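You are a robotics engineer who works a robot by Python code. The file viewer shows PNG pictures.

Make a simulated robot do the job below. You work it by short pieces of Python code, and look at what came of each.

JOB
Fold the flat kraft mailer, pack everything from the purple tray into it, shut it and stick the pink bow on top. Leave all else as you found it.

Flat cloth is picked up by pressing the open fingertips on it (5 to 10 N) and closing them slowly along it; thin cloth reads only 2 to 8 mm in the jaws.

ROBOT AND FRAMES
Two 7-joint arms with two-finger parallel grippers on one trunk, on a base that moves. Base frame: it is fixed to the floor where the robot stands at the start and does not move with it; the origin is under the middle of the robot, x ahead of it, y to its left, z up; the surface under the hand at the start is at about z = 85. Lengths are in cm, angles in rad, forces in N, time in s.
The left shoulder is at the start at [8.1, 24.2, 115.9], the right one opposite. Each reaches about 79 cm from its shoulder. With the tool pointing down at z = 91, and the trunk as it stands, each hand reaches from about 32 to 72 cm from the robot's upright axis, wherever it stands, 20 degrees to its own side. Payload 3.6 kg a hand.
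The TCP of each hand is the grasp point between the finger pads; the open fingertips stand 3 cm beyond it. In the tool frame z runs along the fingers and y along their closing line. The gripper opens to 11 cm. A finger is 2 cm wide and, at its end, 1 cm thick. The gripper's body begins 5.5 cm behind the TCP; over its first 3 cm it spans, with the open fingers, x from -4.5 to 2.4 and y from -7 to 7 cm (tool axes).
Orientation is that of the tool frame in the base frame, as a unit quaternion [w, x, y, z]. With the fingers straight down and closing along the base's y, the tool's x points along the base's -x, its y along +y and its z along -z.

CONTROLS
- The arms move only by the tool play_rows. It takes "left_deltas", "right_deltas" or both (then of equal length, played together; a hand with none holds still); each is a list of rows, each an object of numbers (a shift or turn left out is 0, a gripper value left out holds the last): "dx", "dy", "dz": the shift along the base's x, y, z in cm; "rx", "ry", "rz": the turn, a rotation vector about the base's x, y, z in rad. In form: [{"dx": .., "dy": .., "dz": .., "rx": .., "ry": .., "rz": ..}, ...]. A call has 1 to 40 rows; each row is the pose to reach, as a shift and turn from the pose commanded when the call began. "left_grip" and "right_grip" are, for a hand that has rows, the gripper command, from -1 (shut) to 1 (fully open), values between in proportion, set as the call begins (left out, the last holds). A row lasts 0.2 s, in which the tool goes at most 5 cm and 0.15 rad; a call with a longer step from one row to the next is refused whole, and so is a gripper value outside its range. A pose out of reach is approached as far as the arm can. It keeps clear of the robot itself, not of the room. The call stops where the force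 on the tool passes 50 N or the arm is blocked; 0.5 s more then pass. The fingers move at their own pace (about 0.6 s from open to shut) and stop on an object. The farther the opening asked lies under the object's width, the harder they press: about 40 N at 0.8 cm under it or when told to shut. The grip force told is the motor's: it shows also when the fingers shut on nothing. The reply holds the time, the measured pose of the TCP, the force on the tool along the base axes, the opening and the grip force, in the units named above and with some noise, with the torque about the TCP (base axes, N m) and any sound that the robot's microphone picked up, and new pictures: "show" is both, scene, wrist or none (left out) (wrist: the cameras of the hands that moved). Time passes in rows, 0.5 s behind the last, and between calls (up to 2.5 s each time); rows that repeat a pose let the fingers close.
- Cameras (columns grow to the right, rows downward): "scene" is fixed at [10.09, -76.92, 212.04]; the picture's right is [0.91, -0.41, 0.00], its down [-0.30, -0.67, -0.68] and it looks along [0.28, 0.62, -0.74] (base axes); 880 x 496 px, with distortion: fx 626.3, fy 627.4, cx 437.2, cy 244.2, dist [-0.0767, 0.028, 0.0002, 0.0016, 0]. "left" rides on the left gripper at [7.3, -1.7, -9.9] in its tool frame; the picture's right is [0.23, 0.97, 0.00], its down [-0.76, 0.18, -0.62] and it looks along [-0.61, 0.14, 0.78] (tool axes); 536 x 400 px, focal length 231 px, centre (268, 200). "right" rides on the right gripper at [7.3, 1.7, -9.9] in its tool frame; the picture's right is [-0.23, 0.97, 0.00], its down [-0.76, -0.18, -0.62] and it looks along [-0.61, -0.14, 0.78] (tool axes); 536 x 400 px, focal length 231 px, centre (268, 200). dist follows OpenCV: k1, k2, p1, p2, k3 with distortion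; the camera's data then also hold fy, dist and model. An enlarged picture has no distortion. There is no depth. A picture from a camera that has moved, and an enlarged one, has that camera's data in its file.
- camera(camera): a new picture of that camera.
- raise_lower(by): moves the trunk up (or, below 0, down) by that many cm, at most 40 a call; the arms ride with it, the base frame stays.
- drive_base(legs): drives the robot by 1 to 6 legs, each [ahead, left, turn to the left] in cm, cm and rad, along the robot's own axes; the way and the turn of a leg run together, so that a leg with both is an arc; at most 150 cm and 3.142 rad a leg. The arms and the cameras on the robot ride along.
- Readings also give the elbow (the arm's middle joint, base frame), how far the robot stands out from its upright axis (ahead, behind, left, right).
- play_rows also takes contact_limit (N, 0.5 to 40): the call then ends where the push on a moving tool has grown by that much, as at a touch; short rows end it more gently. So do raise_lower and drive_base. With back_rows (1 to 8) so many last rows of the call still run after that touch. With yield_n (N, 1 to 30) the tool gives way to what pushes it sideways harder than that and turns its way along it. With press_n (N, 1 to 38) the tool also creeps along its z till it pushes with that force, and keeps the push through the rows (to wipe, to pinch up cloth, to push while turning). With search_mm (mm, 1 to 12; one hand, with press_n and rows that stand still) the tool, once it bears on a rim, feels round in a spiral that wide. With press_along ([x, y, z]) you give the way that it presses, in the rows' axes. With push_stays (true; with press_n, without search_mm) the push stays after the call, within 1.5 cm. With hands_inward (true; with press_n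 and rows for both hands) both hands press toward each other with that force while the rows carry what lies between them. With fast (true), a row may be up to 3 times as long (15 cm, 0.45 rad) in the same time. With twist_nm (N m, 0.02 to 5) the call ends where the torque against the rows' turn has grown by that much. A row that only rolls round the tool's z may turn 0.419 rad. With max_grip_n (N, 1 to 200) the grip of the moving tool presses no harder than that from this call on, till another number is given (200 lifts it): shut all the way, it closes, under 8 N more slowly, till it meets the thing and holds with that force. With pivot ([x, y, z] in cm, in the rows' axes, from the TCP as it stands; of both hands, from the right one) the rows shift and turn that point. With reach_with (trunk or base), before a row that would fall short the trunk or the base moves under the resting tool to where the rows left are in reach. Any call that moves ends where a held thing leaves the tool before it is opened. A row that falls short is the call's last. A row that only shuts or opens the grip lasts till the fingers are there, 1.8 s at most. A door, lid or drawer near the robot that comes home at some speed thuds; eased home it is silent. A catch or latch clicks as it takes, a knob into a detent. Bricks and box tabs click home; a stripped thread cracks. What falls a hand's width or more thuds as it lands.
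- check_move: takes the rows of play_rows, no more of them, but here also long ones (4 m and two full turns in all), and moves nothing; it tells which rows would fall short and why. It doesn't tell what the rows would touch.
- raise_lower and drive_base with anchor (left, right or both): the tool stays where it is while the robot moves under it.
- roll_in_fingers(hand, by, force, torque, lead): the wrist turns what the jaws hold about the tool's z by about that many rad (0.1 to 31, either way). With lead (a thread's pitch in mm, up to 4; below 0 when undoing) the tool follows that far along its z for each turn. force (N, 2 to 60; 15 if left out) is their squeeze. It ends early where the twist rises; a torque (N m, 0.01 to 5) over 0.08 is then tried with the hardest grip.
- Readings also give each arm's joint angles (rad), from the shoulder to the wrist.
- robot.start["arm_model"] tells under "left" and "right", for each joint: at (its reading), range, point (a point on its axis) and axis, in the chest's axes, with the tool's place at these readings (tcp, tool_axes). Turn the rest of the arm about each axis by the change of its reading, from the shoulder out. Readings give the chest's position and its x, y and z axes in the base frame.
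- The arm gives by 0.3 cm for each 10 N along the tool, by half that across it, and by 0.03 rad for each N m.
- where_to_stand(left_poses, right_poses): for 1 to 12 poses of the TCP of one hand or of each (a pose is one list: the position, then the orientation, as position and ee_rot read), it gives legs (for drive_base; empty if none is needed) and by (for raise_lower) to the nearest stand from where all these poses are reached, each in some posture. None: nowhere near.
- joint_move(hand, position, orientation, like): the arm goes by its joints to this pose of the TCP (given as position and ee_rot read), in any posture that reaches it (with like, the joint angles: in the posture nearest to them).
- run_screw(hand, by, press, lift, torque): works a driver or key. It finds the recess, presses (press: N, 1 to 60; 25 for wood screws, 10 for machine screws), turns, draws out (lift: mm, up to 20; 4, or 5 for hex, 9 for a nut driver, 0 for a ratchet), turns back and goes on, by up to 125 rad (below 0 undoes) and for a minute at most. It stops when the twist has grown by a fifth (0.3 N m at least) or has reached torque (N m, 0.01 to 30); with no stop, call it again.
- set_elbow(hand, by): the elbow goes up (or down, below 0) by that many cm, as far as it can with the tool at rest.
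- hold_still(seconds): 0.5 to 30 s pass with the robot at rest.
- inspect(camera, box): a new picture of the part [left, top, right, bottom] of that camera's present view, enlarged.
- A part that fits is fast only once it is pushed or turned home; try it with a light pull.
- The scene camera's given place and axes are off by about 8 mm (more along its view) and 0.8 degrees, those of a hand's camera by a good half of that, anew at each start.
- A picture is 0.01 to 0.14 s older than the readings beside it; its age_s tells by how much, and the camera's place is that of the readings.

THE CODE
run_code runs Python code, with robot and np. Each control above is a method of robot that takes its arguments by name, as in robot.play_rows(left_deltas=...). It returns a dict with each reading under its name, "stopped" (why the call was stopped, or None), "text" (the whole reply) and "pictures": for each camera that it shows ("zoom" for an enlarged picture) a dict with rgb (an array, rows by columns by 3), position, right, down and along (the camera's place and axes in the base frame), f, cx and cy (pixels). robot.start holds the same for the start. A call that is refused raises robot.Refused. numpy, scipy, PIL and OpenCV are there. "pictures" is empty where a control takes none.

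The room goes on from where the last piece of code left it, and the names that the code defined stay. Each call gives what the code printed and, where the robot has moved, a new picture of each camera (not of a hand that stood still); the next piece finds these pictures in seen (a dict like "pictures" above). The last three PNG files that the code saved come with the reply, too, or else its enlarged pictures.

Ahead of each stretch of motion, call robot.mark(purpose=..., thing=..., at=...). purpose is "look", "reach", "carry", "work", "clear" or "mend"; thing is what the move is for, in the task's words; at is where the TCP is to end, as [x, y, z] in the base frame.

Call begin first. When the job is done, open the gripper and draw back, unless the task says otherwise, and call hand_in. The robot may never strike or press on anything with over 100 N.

Request:
begin()

```text
The code runs in /workdir/runs/start0.
time_s: 0.0
left_position: [43.93, 36.44, 108.66]
left_ee_rot: [0.0, -0.001, 1.0, 0.0]
left_contact_force: [0.6, -0.9, -0.2]
left_torque: [0.0, 0.0, 0.01]
left_grip_width: 11.0
left_finger_force: 0.1
left_joint angles: [1.813, 1.201, -1.265, 1.901, 2.679, -2.464, 1.688]
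left_elbow: [21.9, 52.13, 117.89]
right_position: [48.63, -3.29, 108.05]
right_ee_rot: [0.0, 0.0, 1.0, 0.001]
right_contact_force: [-0.3, -0.2, 0.8]
right_torque: [-0.01, -0.04, 0.03]
right_grip_width: 10.99
right_finger_force: 0.0
right_joint angles: [2.171, 0.267, -1.78, 1.562, -1.719, 1.801, -2.47]
right_elbow: [36.32, -29.72, 128.1]
trunk travel left (down, up): [-27.5, 48.8]
robot x, y, heading: [-0.05, -0.01, -0.003]
stands out: [54.3, 27.3, 59.3, 36.2]
chest position: [6.15, 0.0, 116.2]
chest axes: [[0.9852, 0.0, -0.1713], [0.0, 1.0, -0.0002], [0.1713, 0.0002, 0.9852]]
at 0 s; pictures: scene, right, left
```

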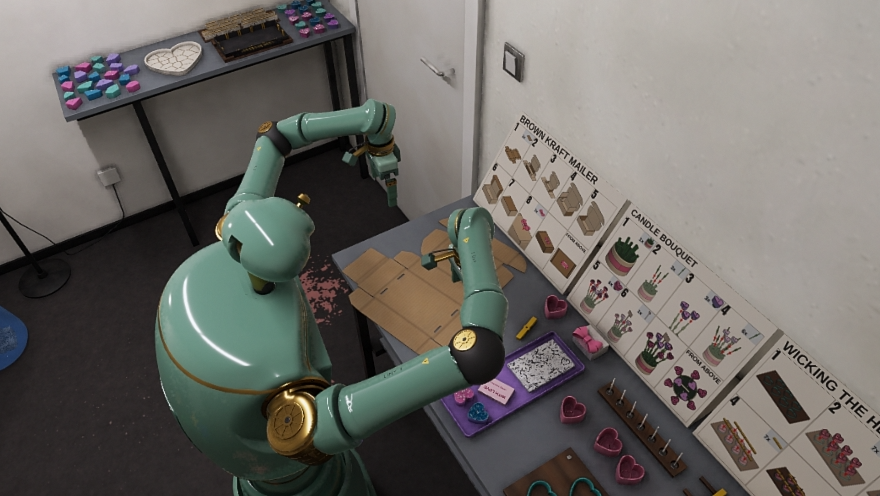

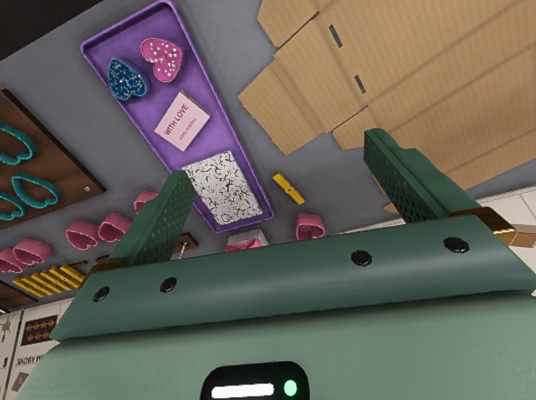

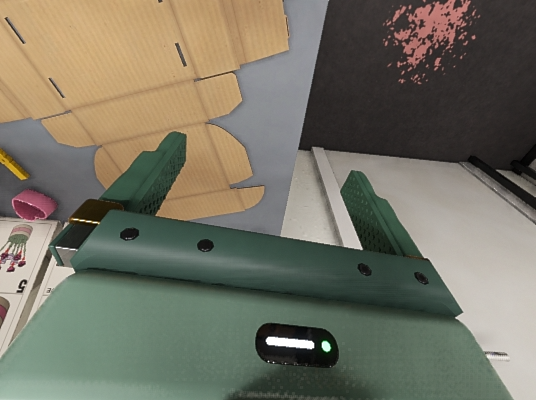

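```python
from PIL import Image
import cv2
print(robot.start.keys())
print(robot.start['pictures'].keys())
for k,v in robot.start['pictures'].items():
    print(k,{a:b for a,b in v.items() if a!='rgb'})
print(robot.start['arm_model'])
def save(p,n): Image.fromarray(p['rgb']).save(n)
r=robot.inspect(camera='scene',box=[470,105,630,300]); save(r['pictures']['zoom'],'a.png'); print(r['pictures']['zoom']['rgb'].shape)
r=robot.inspect(camera='scene',box=[325,205,545,375]); save(r['pictures']['zoom'],'b.png')
r=robot.inspect(camera='scene',box=[430,280,640,445]); save(r['pictures']['zoom'],'c.png')
```

```text
dict_keys(['stopped', 'text', 'time_s', 'left_position', 'left_ee_rot', 'left_contact_force', 'left_torque', 'left_grip_width', 'left_finger_force', 'left_joint angles', 'left_elbow', 'right_position', 'right_ee_rot', 'right_contact_force', 'right_torque', 'right_grip_width', 'right_finger_force', 'right_joint angles', 'right_elbow', 'trunk travel left (down, up)', 'robot x, y, heading', 'stands out', 'chest position', 'chest axes', 'pictures', 'arm_model'])
dict_keys(['scene', 'right', 'left'])
scene {'position': array([ 10.09, -76.92, 212.04]), 'right': array([ 0.9127, -0.4087,  0.    ]), 'down': array([-0.3011, -0.6724, -0.6761]), 'along': array([ 0.2763,  0.6171, -0.7368]), 'f': 626.3, 'cx': 437.2, 'cy': 244.2, 'fy': 627.4, 'dist': array([-0.0767,  0.028 ,  0.0002,  0.0016,  0.    ]), 'model': 'radial', 'age_s': 0.066}
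right {'position': array([ 41.1 ,  -1.56, 118.02]), 'right': array([ 2.273e-01,  9.738e-01, -8.000e-04]), 'down': array([ 0.7604, -0.177 ,  0.6248]), 'along': array([ 0.6083, -0.1426, -0.7807]), 'f': 231.3, 'cx': 268.0, 'cy': 200.0, 'age_s': 0.032}
left {'position': array([ 36.7 ,  34.75, 118.56]), 'right': array([-0.2277,  0.9737, -0.0018]), 'down': array([0.7614, 0.1792, 0.623 ]), 'along': array([ 0.607 ,  0.1406, -0.7823]), 'f': 231.3, 'cx': 268.0, 'cy': 200.0, 'age_s': 0.043}
{'left': {'at': [1.81287, 1.20079, -1.26536, 1.90101, 2.67873, -2.46388, 1.68826], 'range': [[-1.15192, 2.96706], [-0.40143, 2.56563], [-2.56563, 2.56563], [0.03491, 2.51327], [-2.86234, 2.86234], [-2.86234, 2.86234], [-3.00197, 3.00197]], 'point': [[1.93, 17.35, 0.02], [1.93, 24.15, 0.02], [5.22, 32.88, 0.84], [15.19, 52.23, 4.21], [22.75, 48.69, 9.08], [35.17, 36.37, 17.89], [36.12, 36.37, 12.47]], 'axis': [[0.0, -1.0, -0.0002], [-0.2403, -0.0002, 0.9707], [-0.351, -0.9323, -0.0871], [0.5013, -0.1086, -0.8585], [-0.6343, 0.6287, -0.4499], [-0.9332, 0.1008, 0.3449], [-0.1719, 0.0004, 0.9851]], 'slides': [False, False, False, False, False, False, False], 'tcp': [38.44, 36.37, -0.83], 'tool_axes': [[-0.9851, -0.001, -0.1719], [-0.0009, 1.0, -0.0005], [0.1719, -0.0004, -0.9851]]}, 'right': {'at': [2.17171, 0.26704, -1.78058, 1.56277, -1.71863, 1.80188, -2.47016], 'range': [[-1.15192, 2.96706], [-0.40143, 2.56563], [-2.56563, 2.56563], [0.03491, 2.51327], [-2.86234, 2.86234], [-2.86234, 2.86234], [-3.00197, 3.00197]], 'point': [[1.93, -17.39, 0.02], [1.93, -24.19, 0.01], [9.37, -26.66, 5.12], [27.71, -29.67, 16.97], [33.12, -21.79, 18.36], [39.72, -3.36, 17.95], [40.67, -3.36, 12.53]], 'axis': [[0.0, -1.0, -0.0002], [0.5659, 0.0001, -0.8245], [0.7953, -0.2639, 0.5458], [-0.5081, 0.2008, 0.8375], [0.337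, 0.9413, -0.0212], [-0.4455, 0.6777, -0.585], [0.171, -0.0001, -0.9853]], 'slides': [False, False, False, False, False, False, False], 'tcp': [42.97, -3.36, -0.77], 'tool_axes': [[-0.9853, -0.0003, -0.171], [-0.0003, 1.0, -0.0002], [0.171, -0.0001, -0.9853]]}}
(497, 880, 3)
at 0 s; pictures: a.png, b.png, c.png
```

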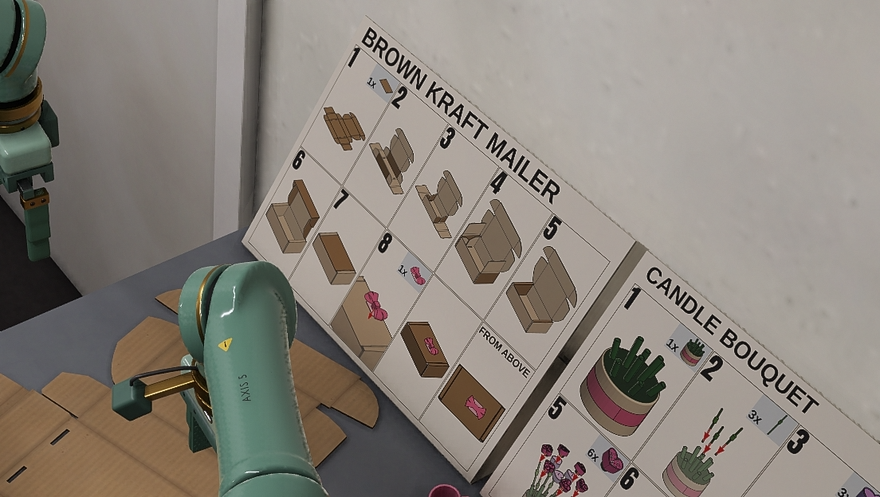

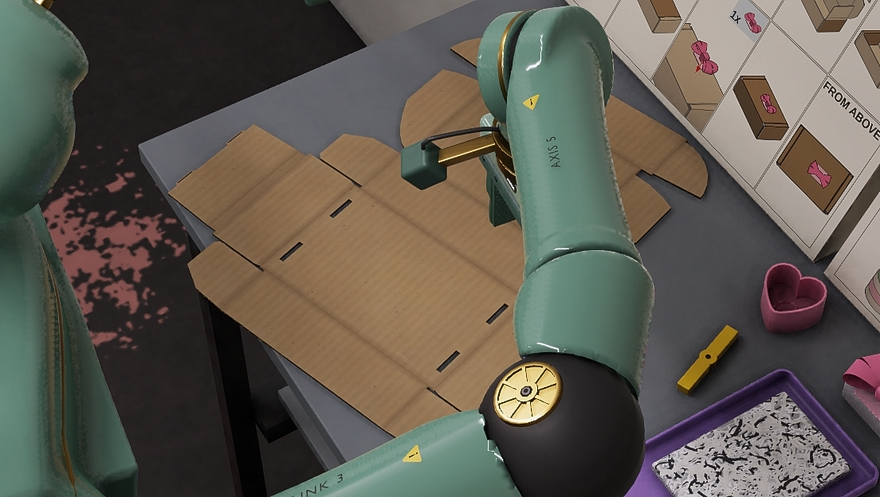

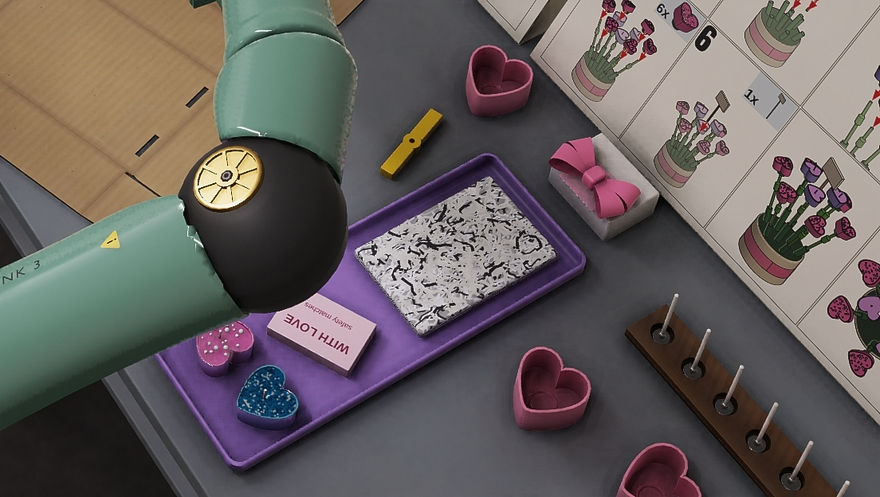

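```python
r=robot.inspect(camera='scene',box=[490,130,580,205]); save(r['pictures']['zoom'],'a.png'); print(r['pictures']['zoom']['rgb'].shape)
r=robot.inspect(camera='scene',box=[535,165,625,245]); save(r['pictures']['zoom'],'b.png')
r=robot.inspect(camera='scene',box=[475,165,565,260]); save(r['pictures']['zoom'],'c.png')
print({a:b for a,b in r['pictures']['zoom'].items() if a!='rgb'})
```

```text
(497, 880, 3)
{'position': array([ 10.09, -76.92, 212.04]), 'right': array([ 0.9127, -0.4087,  0.    ]), 'down': array([-0.3011, -0.6724, -0.6761]), 'along': array([ 0.2763,  0.6171, -0.7368]), 'f': 3273.1, 'cx': 6.0, 'cy': 414.5, 'age_s': 0.066}
at 0 s; pictures: a.png, b.png, c.png
```

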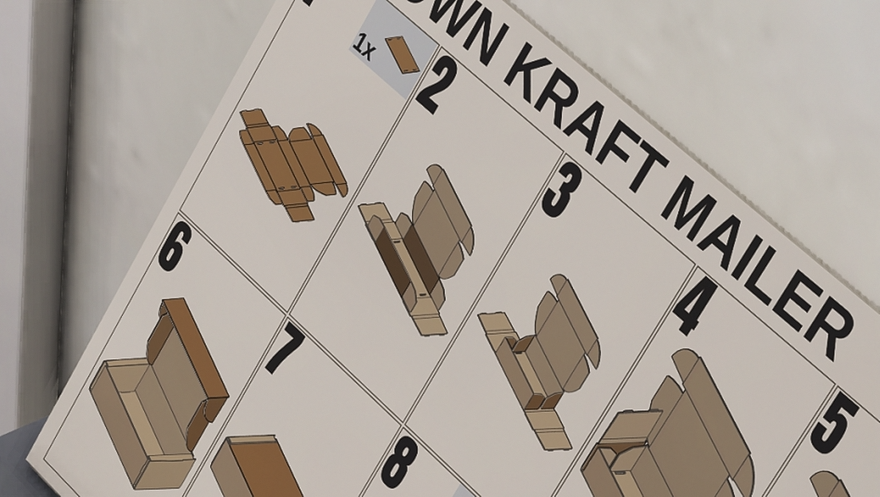

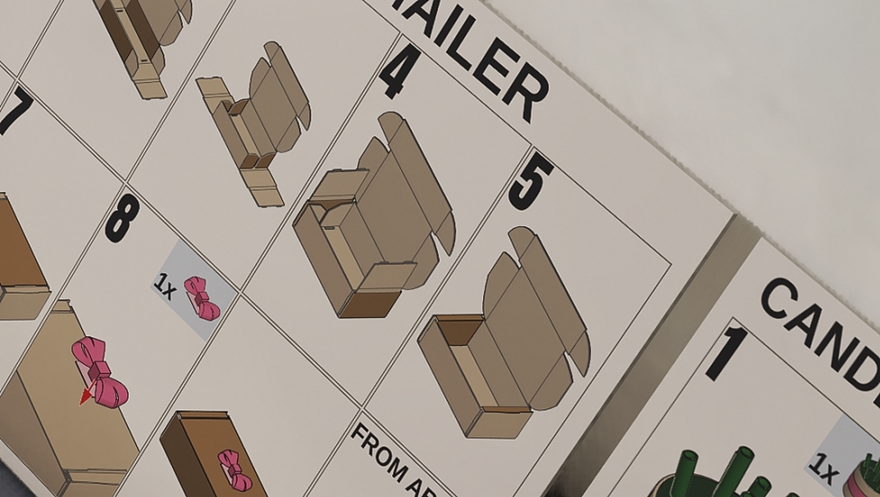

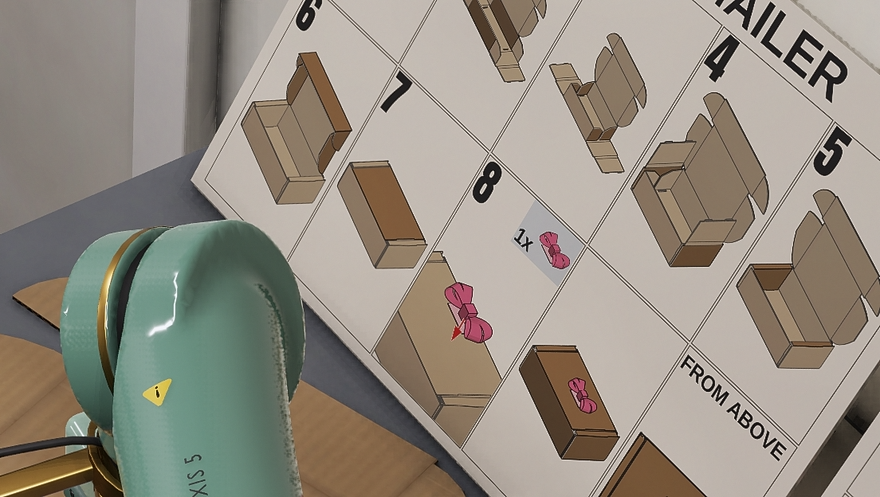

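```python
def zoom(cam,box,n=None):
    r=robot.inspect(camera=cam,box=box); p=r['pictures']['zoom']
    if n: save(p,n)
    return p
def crop(p,box,s,n):
    im=Image.fromarray(p['rgb']).crop(box); im=im.resize((int(im.width*s),int(im.height*s)),Image.LANCZOS); im.save(n); return im
p=zoom('scene',[490,130,636,212])
crop(p,(20,40,480,480),2.5,'a.png')
p=zoom('scene',[520,160,666,242])
crop(p,(100,20,600,497),2.5,'b.png')
p=zoom('scene',[470,165,616,247])
crop(p,(40,20,560,497),2.5,'c.png')
```

```text
at 0 s; pictures: a.png, b.png, c.png
```

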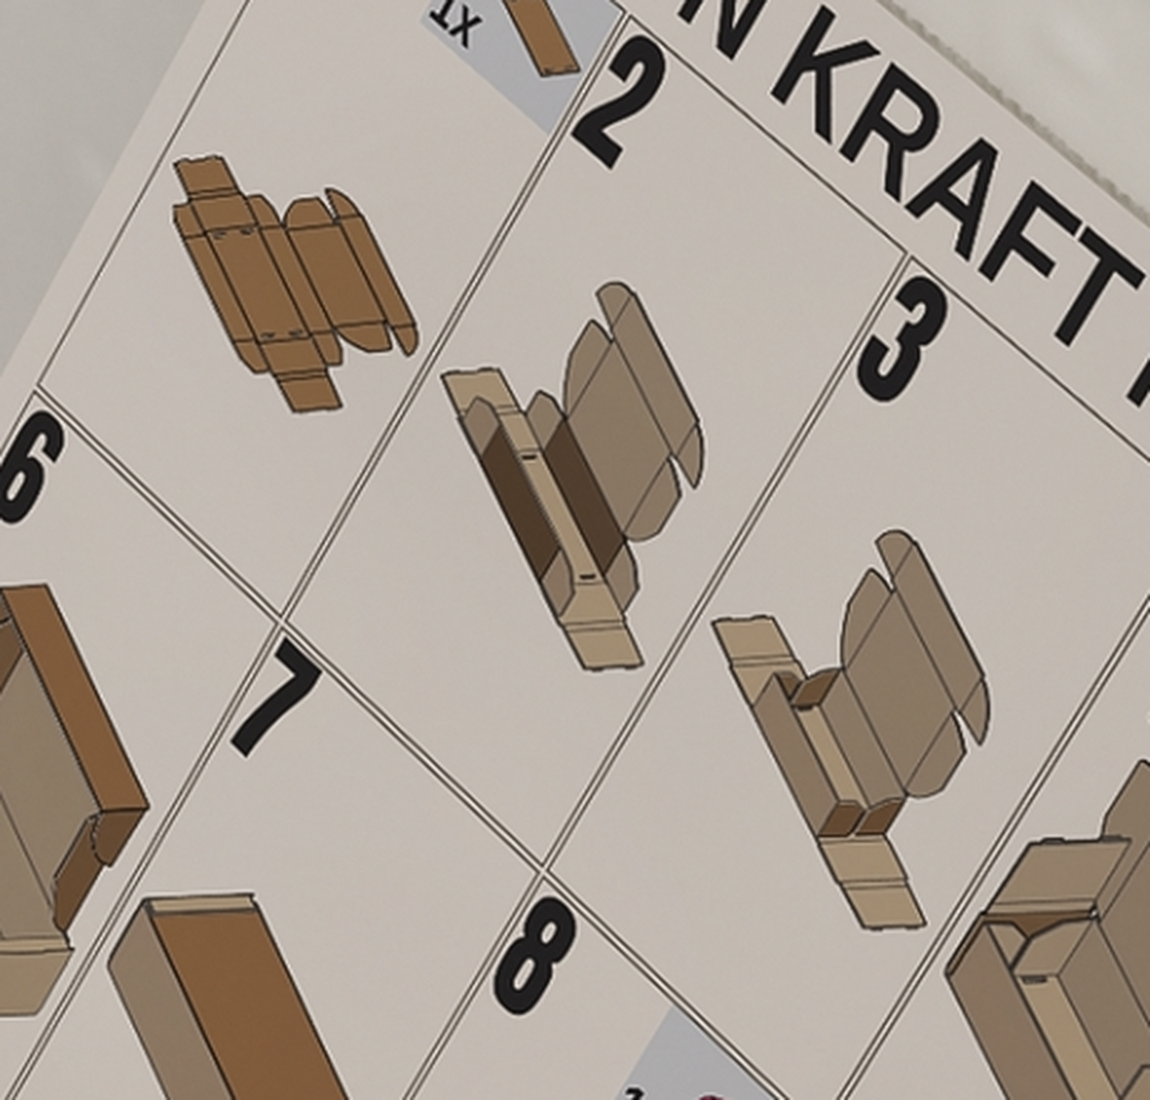

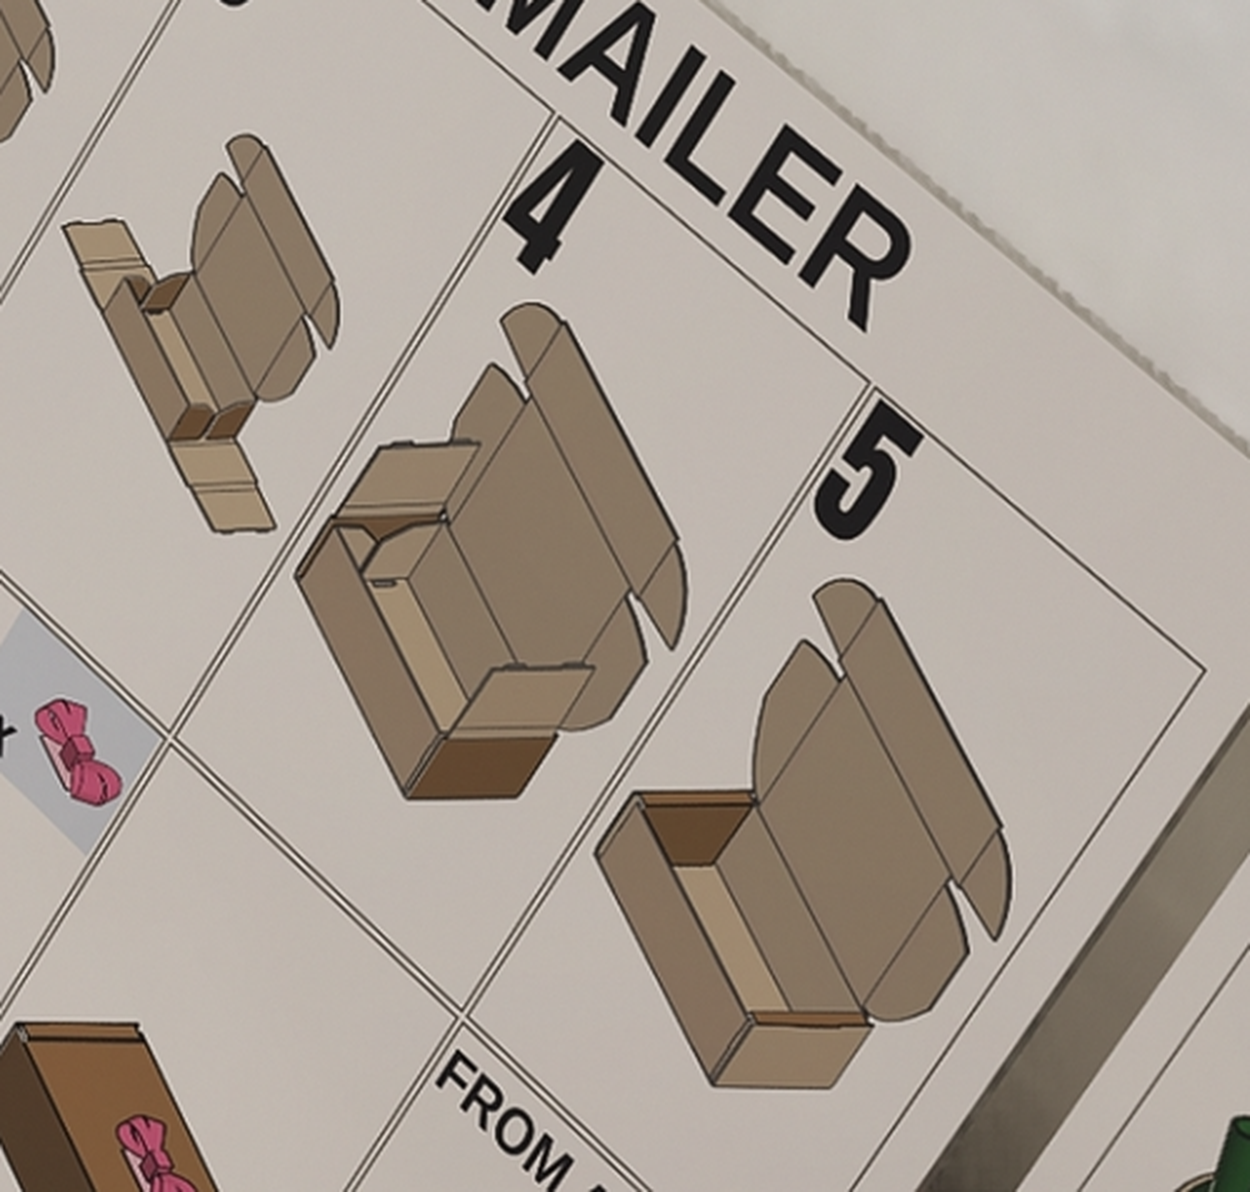

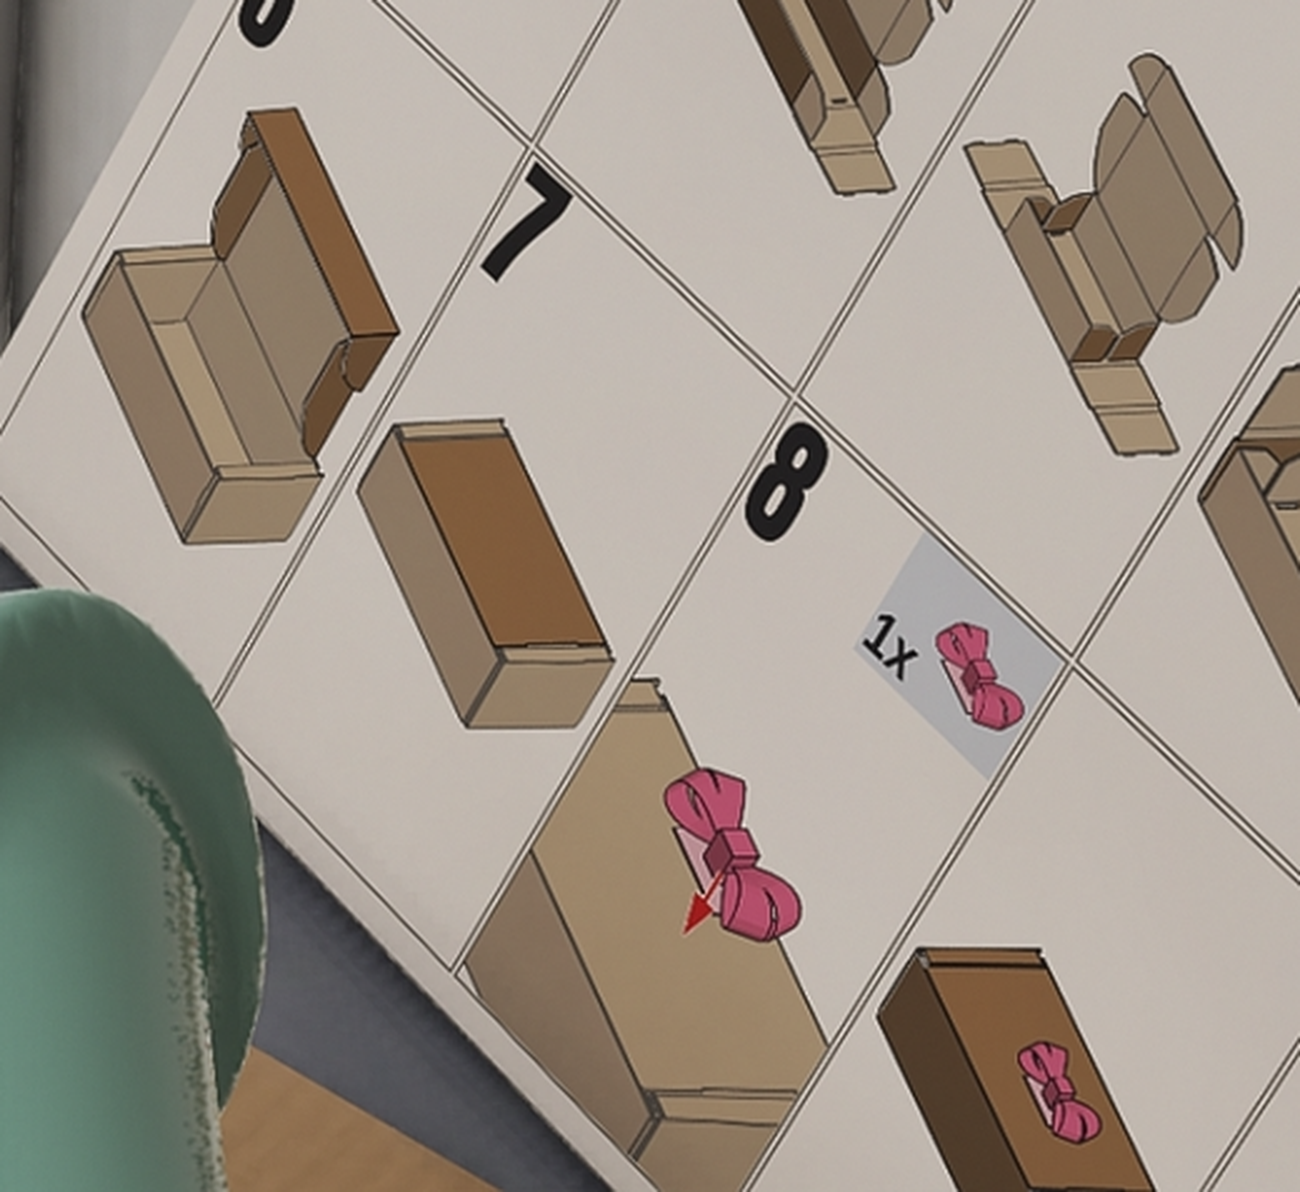

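```python
def proj(p,P):
    P=np.asarray(P,float); d=P-p['position']
    x=d@p['right']; y=d@p['down']; z=d@p['along']
    x=x/z; y=y/z
    fy=p.get('fy',p['f'])
    if 'dist' in p and p['dist'] is not None:
        k1,k2,p1,p2,k3=p['dist']; r2=x*x+y*y; s=1+k1*r2+k2*r2*r2+k3*r2**3
        x,y=x*s+2*p1*x*y+p2*(r2+2*x*x), y*s+p1*(r2+2*y*y)+2*p2*x*y
    u=p['f']*x+p['cx']; v=fy*y+p['cy']
    u=np.where(z>0,u,-1e4); v=np.where(z>0,v,-1e4)
    return np.stack([u,v],-1)
def ray(p,u,v):
    x=(u-p['cx'])/p['f']; y=(v-p['cy'])/p.get('fy',p['f'])
    if 'dist' in p and p['dist'] is not None:
        q=cv2.undistortPoints(np.array([[[x,y]]],float),np.eye(3),np.array(p['dist']))[0,0]; x,y=q
    d=p['along']+x*p['right']+y*p['down']; return d/np.linalg.norm(d)
def hit(p,u,v,z=85):
    d=ray(p,u,v); t=(z-p['position'][2])/d[2]; return p['position']+t*d
def tri(*obs):
    A=np.zeros((3,3));b=np.zeros(3)
    for p,u,v in obs:
        d=ray(p,u,v); M=np.eye(3)-np.outer(d,d); A+=M; b+=M@p['position']
    X=np.linalg.solve(A,b)
    return X,[float(np.linalg.norm(np.cross(X-p['position'],ray(p,u,v)))) for p,u,v in obs]
def ortho(p,x0,x1,y0,y1,z=85,s=16,n=None,grid=5):
    # picture: up=+x, left=+y
    H=int((x1-x0)*s);W=int((y1-y0)*s)
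    X,Y=np.meshgrid(x1-(np.arange(H)+.5)/s,y1-(np.arange(W)+.5)/s,indexing='ij')
    uv=proj(p,np.stack([X,Y,np.full_like(X,z)],-1)).astype(np.float32)
    im=cv2.remap(p['rgb'],uv[...,0]-.5,uv[...,1]-.5,cv2.INTER_CUBIC)
    im=np.ascontiguousarray(im)
    if grid:
        for x in np.arange(np.ceil(x0/grid)*grid,x1,grid):
            r=int((x1-x)*s); cv2.putText(im,'%g'%x,(2,r-2),0,.45,(255,255,0),1)
            for y in np.arange(np.ceil(y0/grid)*grid,y1,grid):
                c=int((y1-y)*s); cv2.drawMarker(im,(c,r),(0,255,255),cv2.MARKER_CROSS,7,1)
        for y in np.arange(np.ceil(y0/grid)*grid,y1,grid):
            c=int((y1-y)*s); cv2.putText(im,'%g'%y,(c+2,12),0,.45,(255,255,0),1)
    if n: Image.fromarray(im).save(n)
    return im
S0=zoom('scene',[320,195,650,440])
L0=zoom('left',[0,0,330,246]); R0=zoom('right',[200,0,536,250])
print(L0['rgb'].shape)
ortho(S0,20,85,-30,45,n='a.png'); ortho(L0,20,85,-30,45,n='b.png'); ortho(R0,20,85,-30,45,n='c.png');
```

```text
(400, 536, 3)
at 0 s; pictures: a.png, b.png, c.png
```

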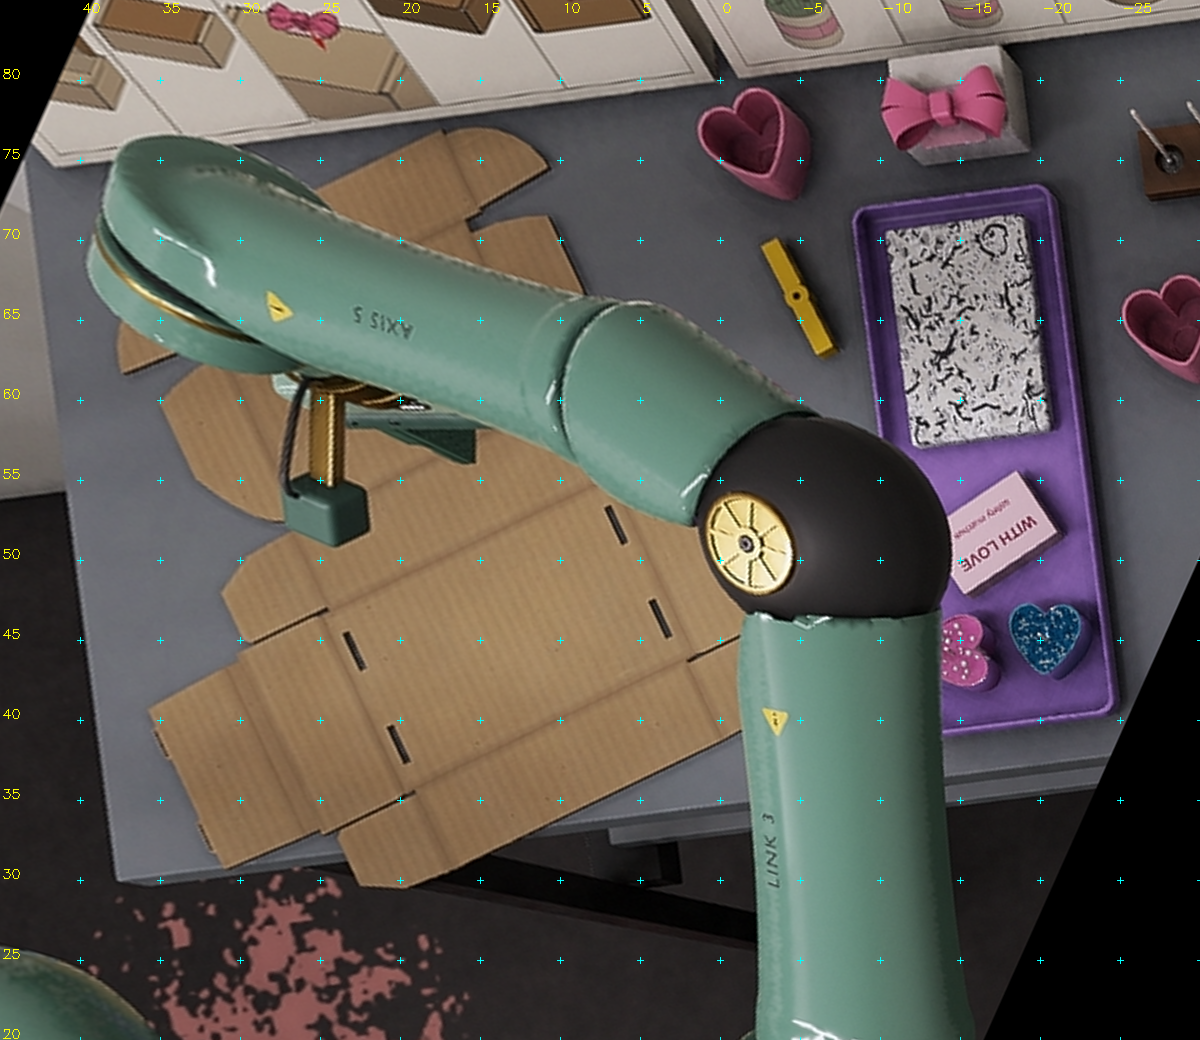

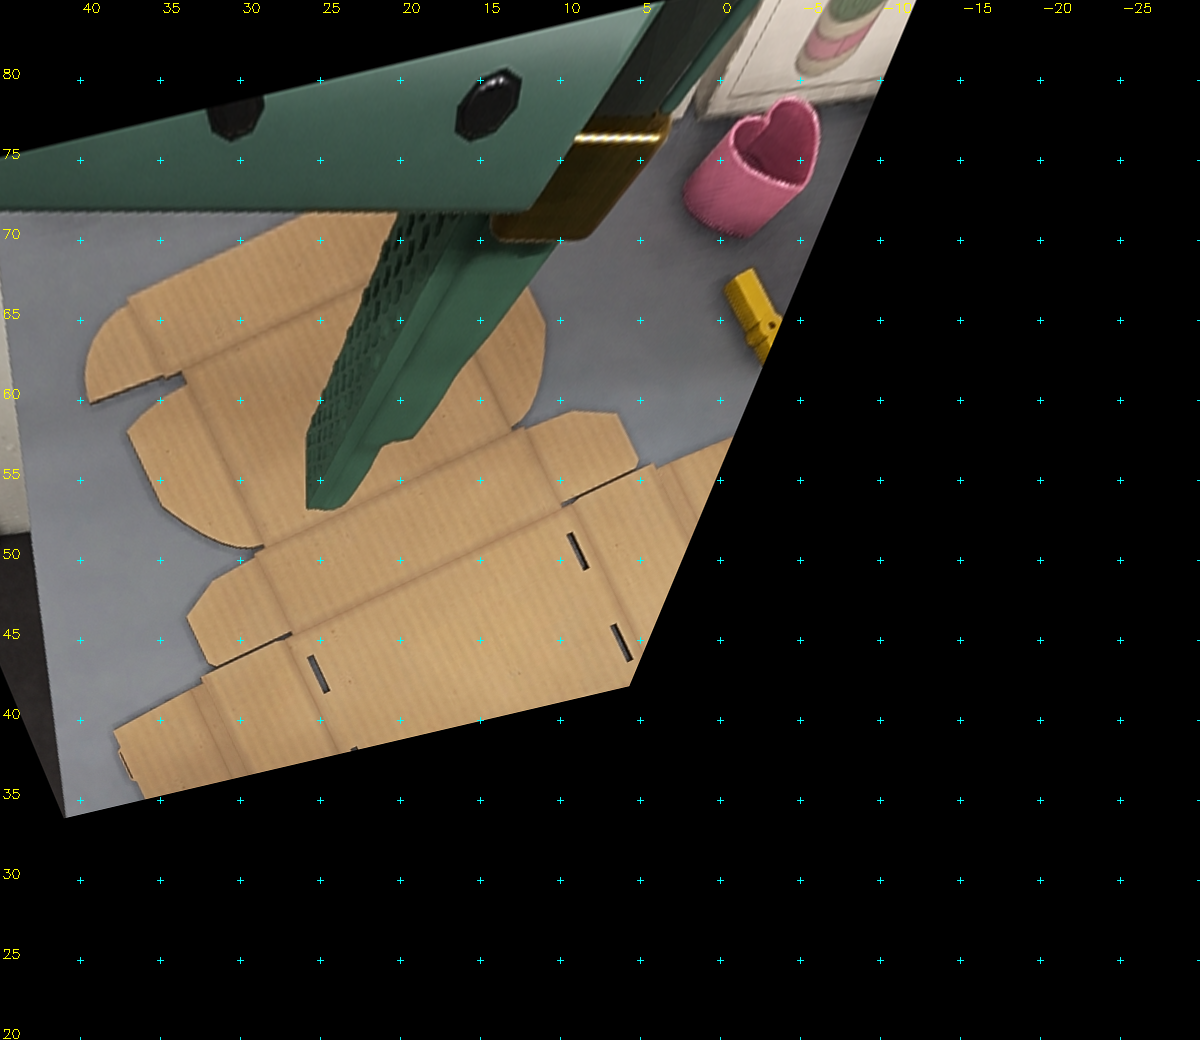

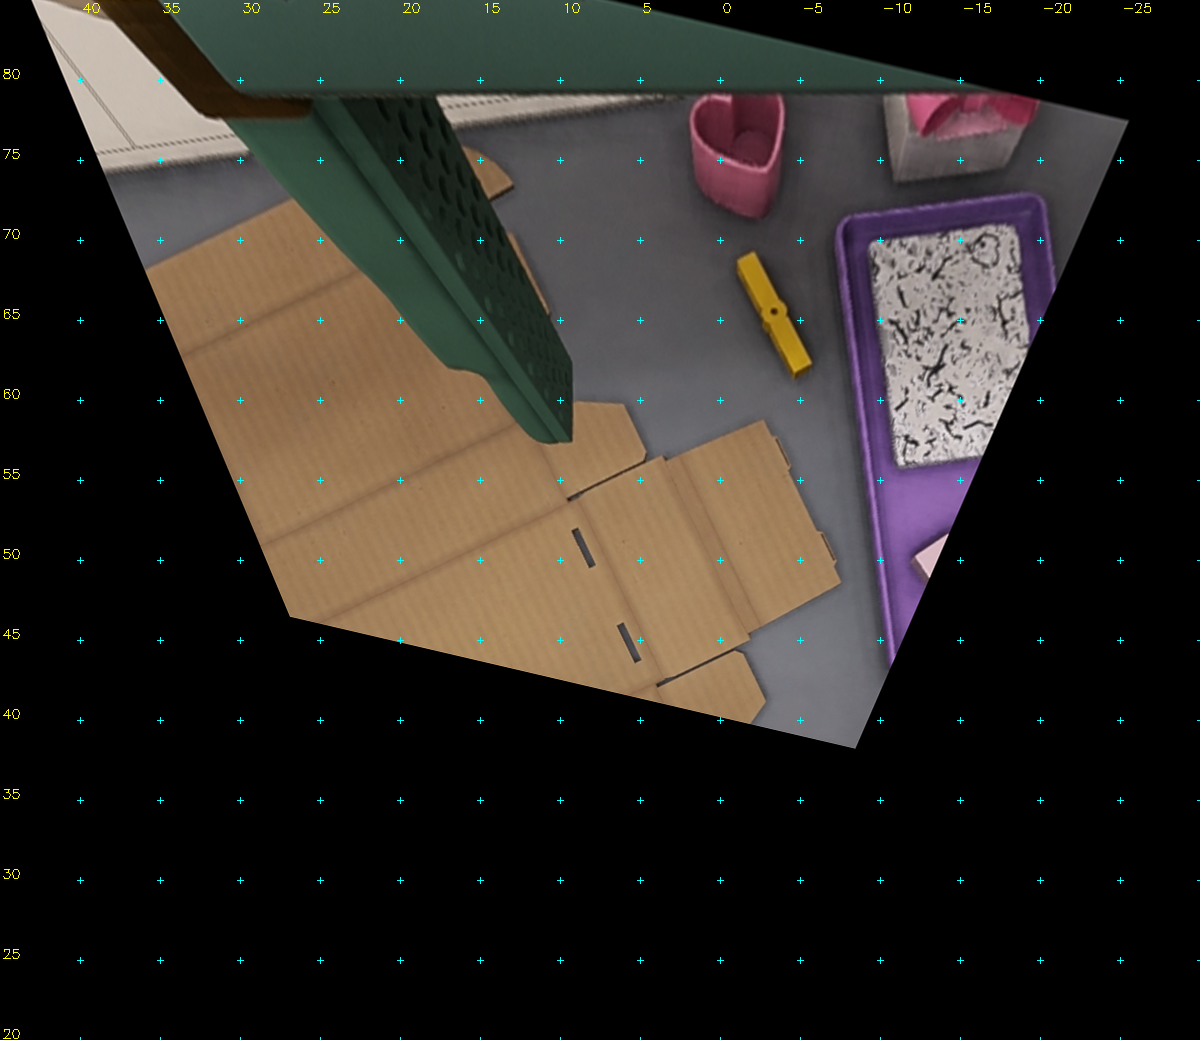

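```python
class Fr:
    def __init__(s,x,y,a,z=85.): s.o=np.array([x,y,z]); s.a=a; c,n=np.cos(a),np.sin(a); s.R=np.array([[c,-n,0],[n,c,0],[0,0,1.]])
    def w(s,P): return np.asarray(P,float)@s.R.T+s.o
    def l(s,P): return (np.asarray(P,float)-s.o)@s.R
def orthoF(ps,F,u0,u1,v0,v1,h=0.,s=24,n=None,grid=2,fix=None):
    if isinstance(ps,dict): ps=[ps]
    H=int((u1-u0)*s);W=int((v1-v0)*s)
    X,Y=np.meshgrid(u1-(np.arange(H)+.5)/s,v1-(np.arange(W)+.5)/s,indexing='ij')
    P=F.w(np.stack([X,Y,np.full_like(X,h)],-1))
    im=np.zeros((H,W,3),np.uint8)
    for p in ps:
        if fix: p=fix(p)
        uv=proj(p,P).astype(np.float32)
        t=cv2.remap(p['rgb'],uv[...,0]-.5,uv[...,1]-.5,cv2.INTER_CUBIC)
        m=(uv[...,0]>1)&(uv[...,1]>1)&(uv[...,0]<p['rgb'].shape[1]-1)&(uv[...,1]<p['rgb'].shape[0]-1)
        im[m]=t[m]
    if grid:
        for x in np.arange(np.ceil(u0/grid)*grid,u1,grid):
            r=int((u1-x)*s); cv2.putText(im,'%g'%x,(2,r+4),0,.45,(255,255,0),1)
            for y in np.arange(np.ceil(v0/grid)*grid,v1,grid):
                c=int((v1-y)*s); cv2.drawMarker(im,(c,r),(0,255,255),cv2.MARKER_CROSS,5,1)
        for y in np.arange(np.ceil(v0/grid)*grid,v1,grid):
            c=int((v1-y)*s); cv2.putText(im,'%g'%y,(c-6,12),0,.45,(255,255,0),1)
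    if n: Image.fromarray(im).save(n)
    return im
def tiles(cam,box,nx,ny):
    l,t,r,b=box; w=(r-l)/nx; h=(b-t)/ny; out=[]
    Wm,Hm=(880,496) if cam=='scene' else (536,400)
    for i in range(nx):
        for j in range(ny):
            out.append(zoom(cam,[int(max(0,l+i*w-3)),int(max(0,t+j*h-3)),int(min(Wm,l+(i+1)*w+3)),int(min(Hm,t+(j+1)*h+3))]))
    return out
Lt=tiles('left',[0,0,320,240],3,3); Rt=tiles('right',[216,0,536,240],3,3); St=tiles('scene',[330,205,550,375],2,3)
B=Fr(44.0,15.6,np.radians(25.3))
orthoF(Lt,B,-14,34,-26,26,h=.3,n='a.png');orthoF(Rt,B,-14,34,-26,26,h=.3,n='b.png')
Bs=Fr(44.0+1.5,15.6-2.2,np.radians(25.3))
orthoF(St,Bs,-14,34,-26,26,h=.3,n='c.png');
```

```text
at 0 s; pictures: a.png, b.png, c.png
```

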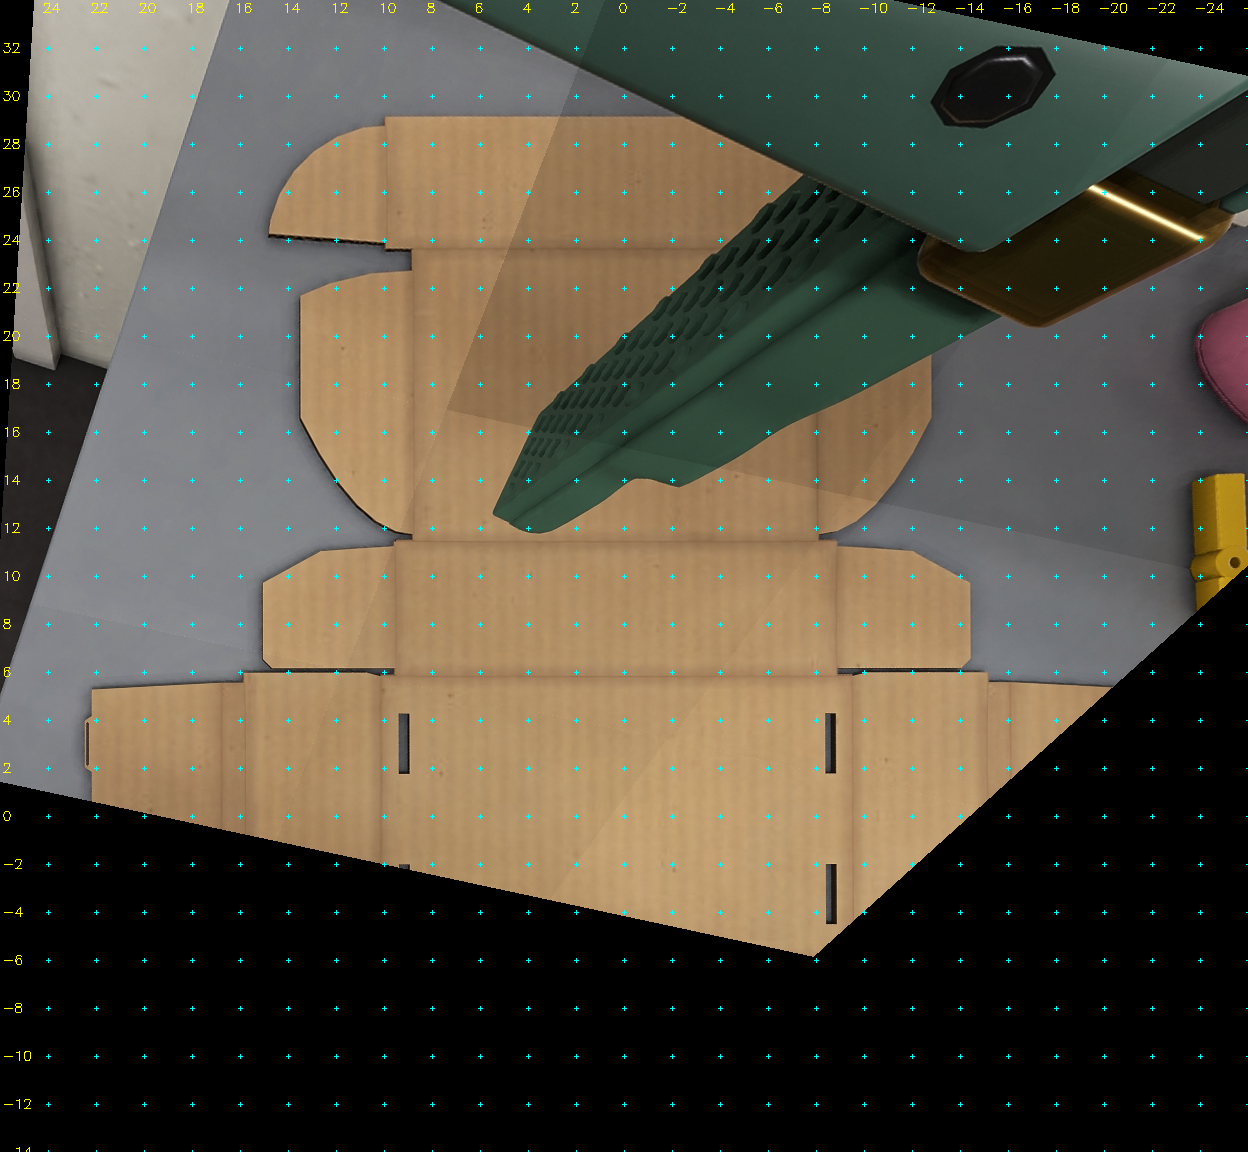

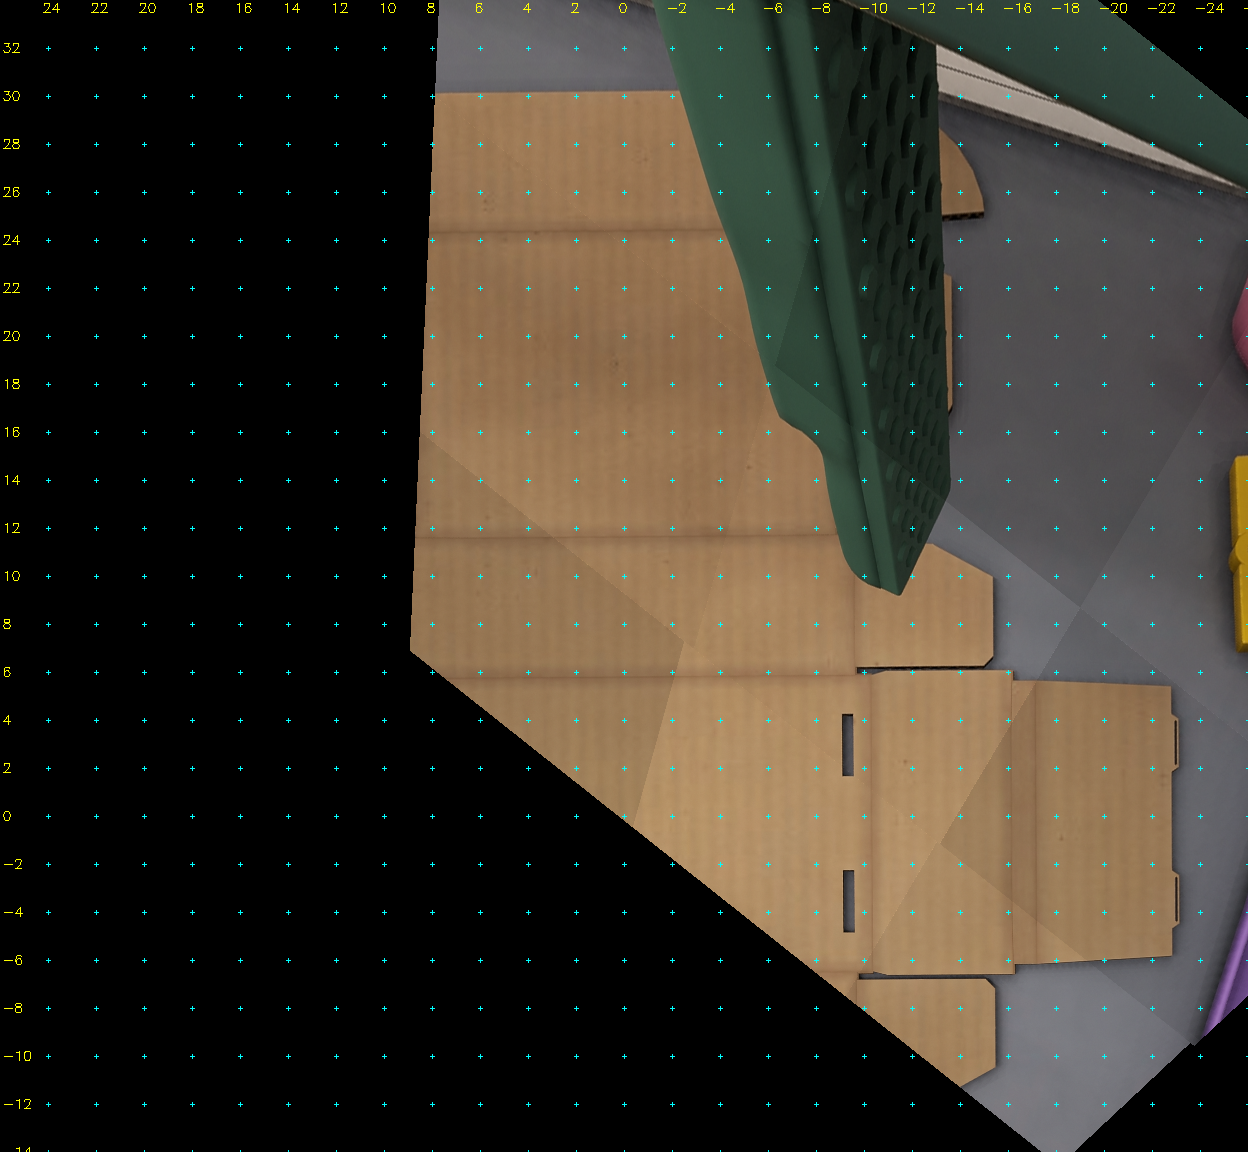

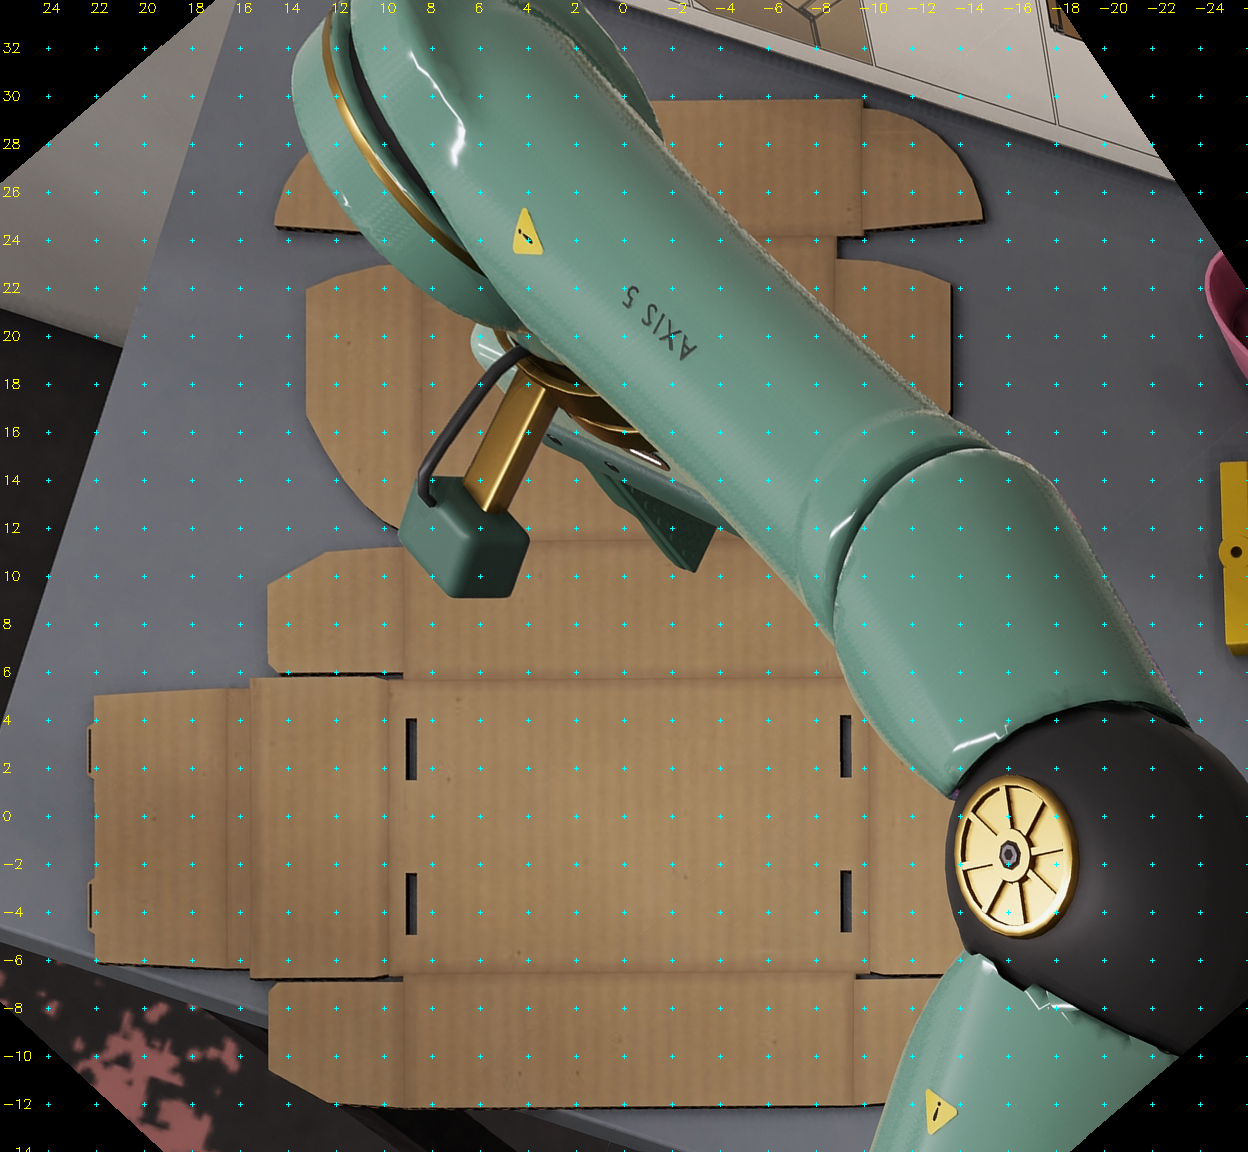

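```python
p=zoom('scene',[300,90,446,215],'a.png')
p=zoom('left',[320,150,440,270],'b.png')
p=zoom('scene',[250,230,560,496],'c.png')
```

```text
at 0 s; pictures: a.png, b.png, c.png
```

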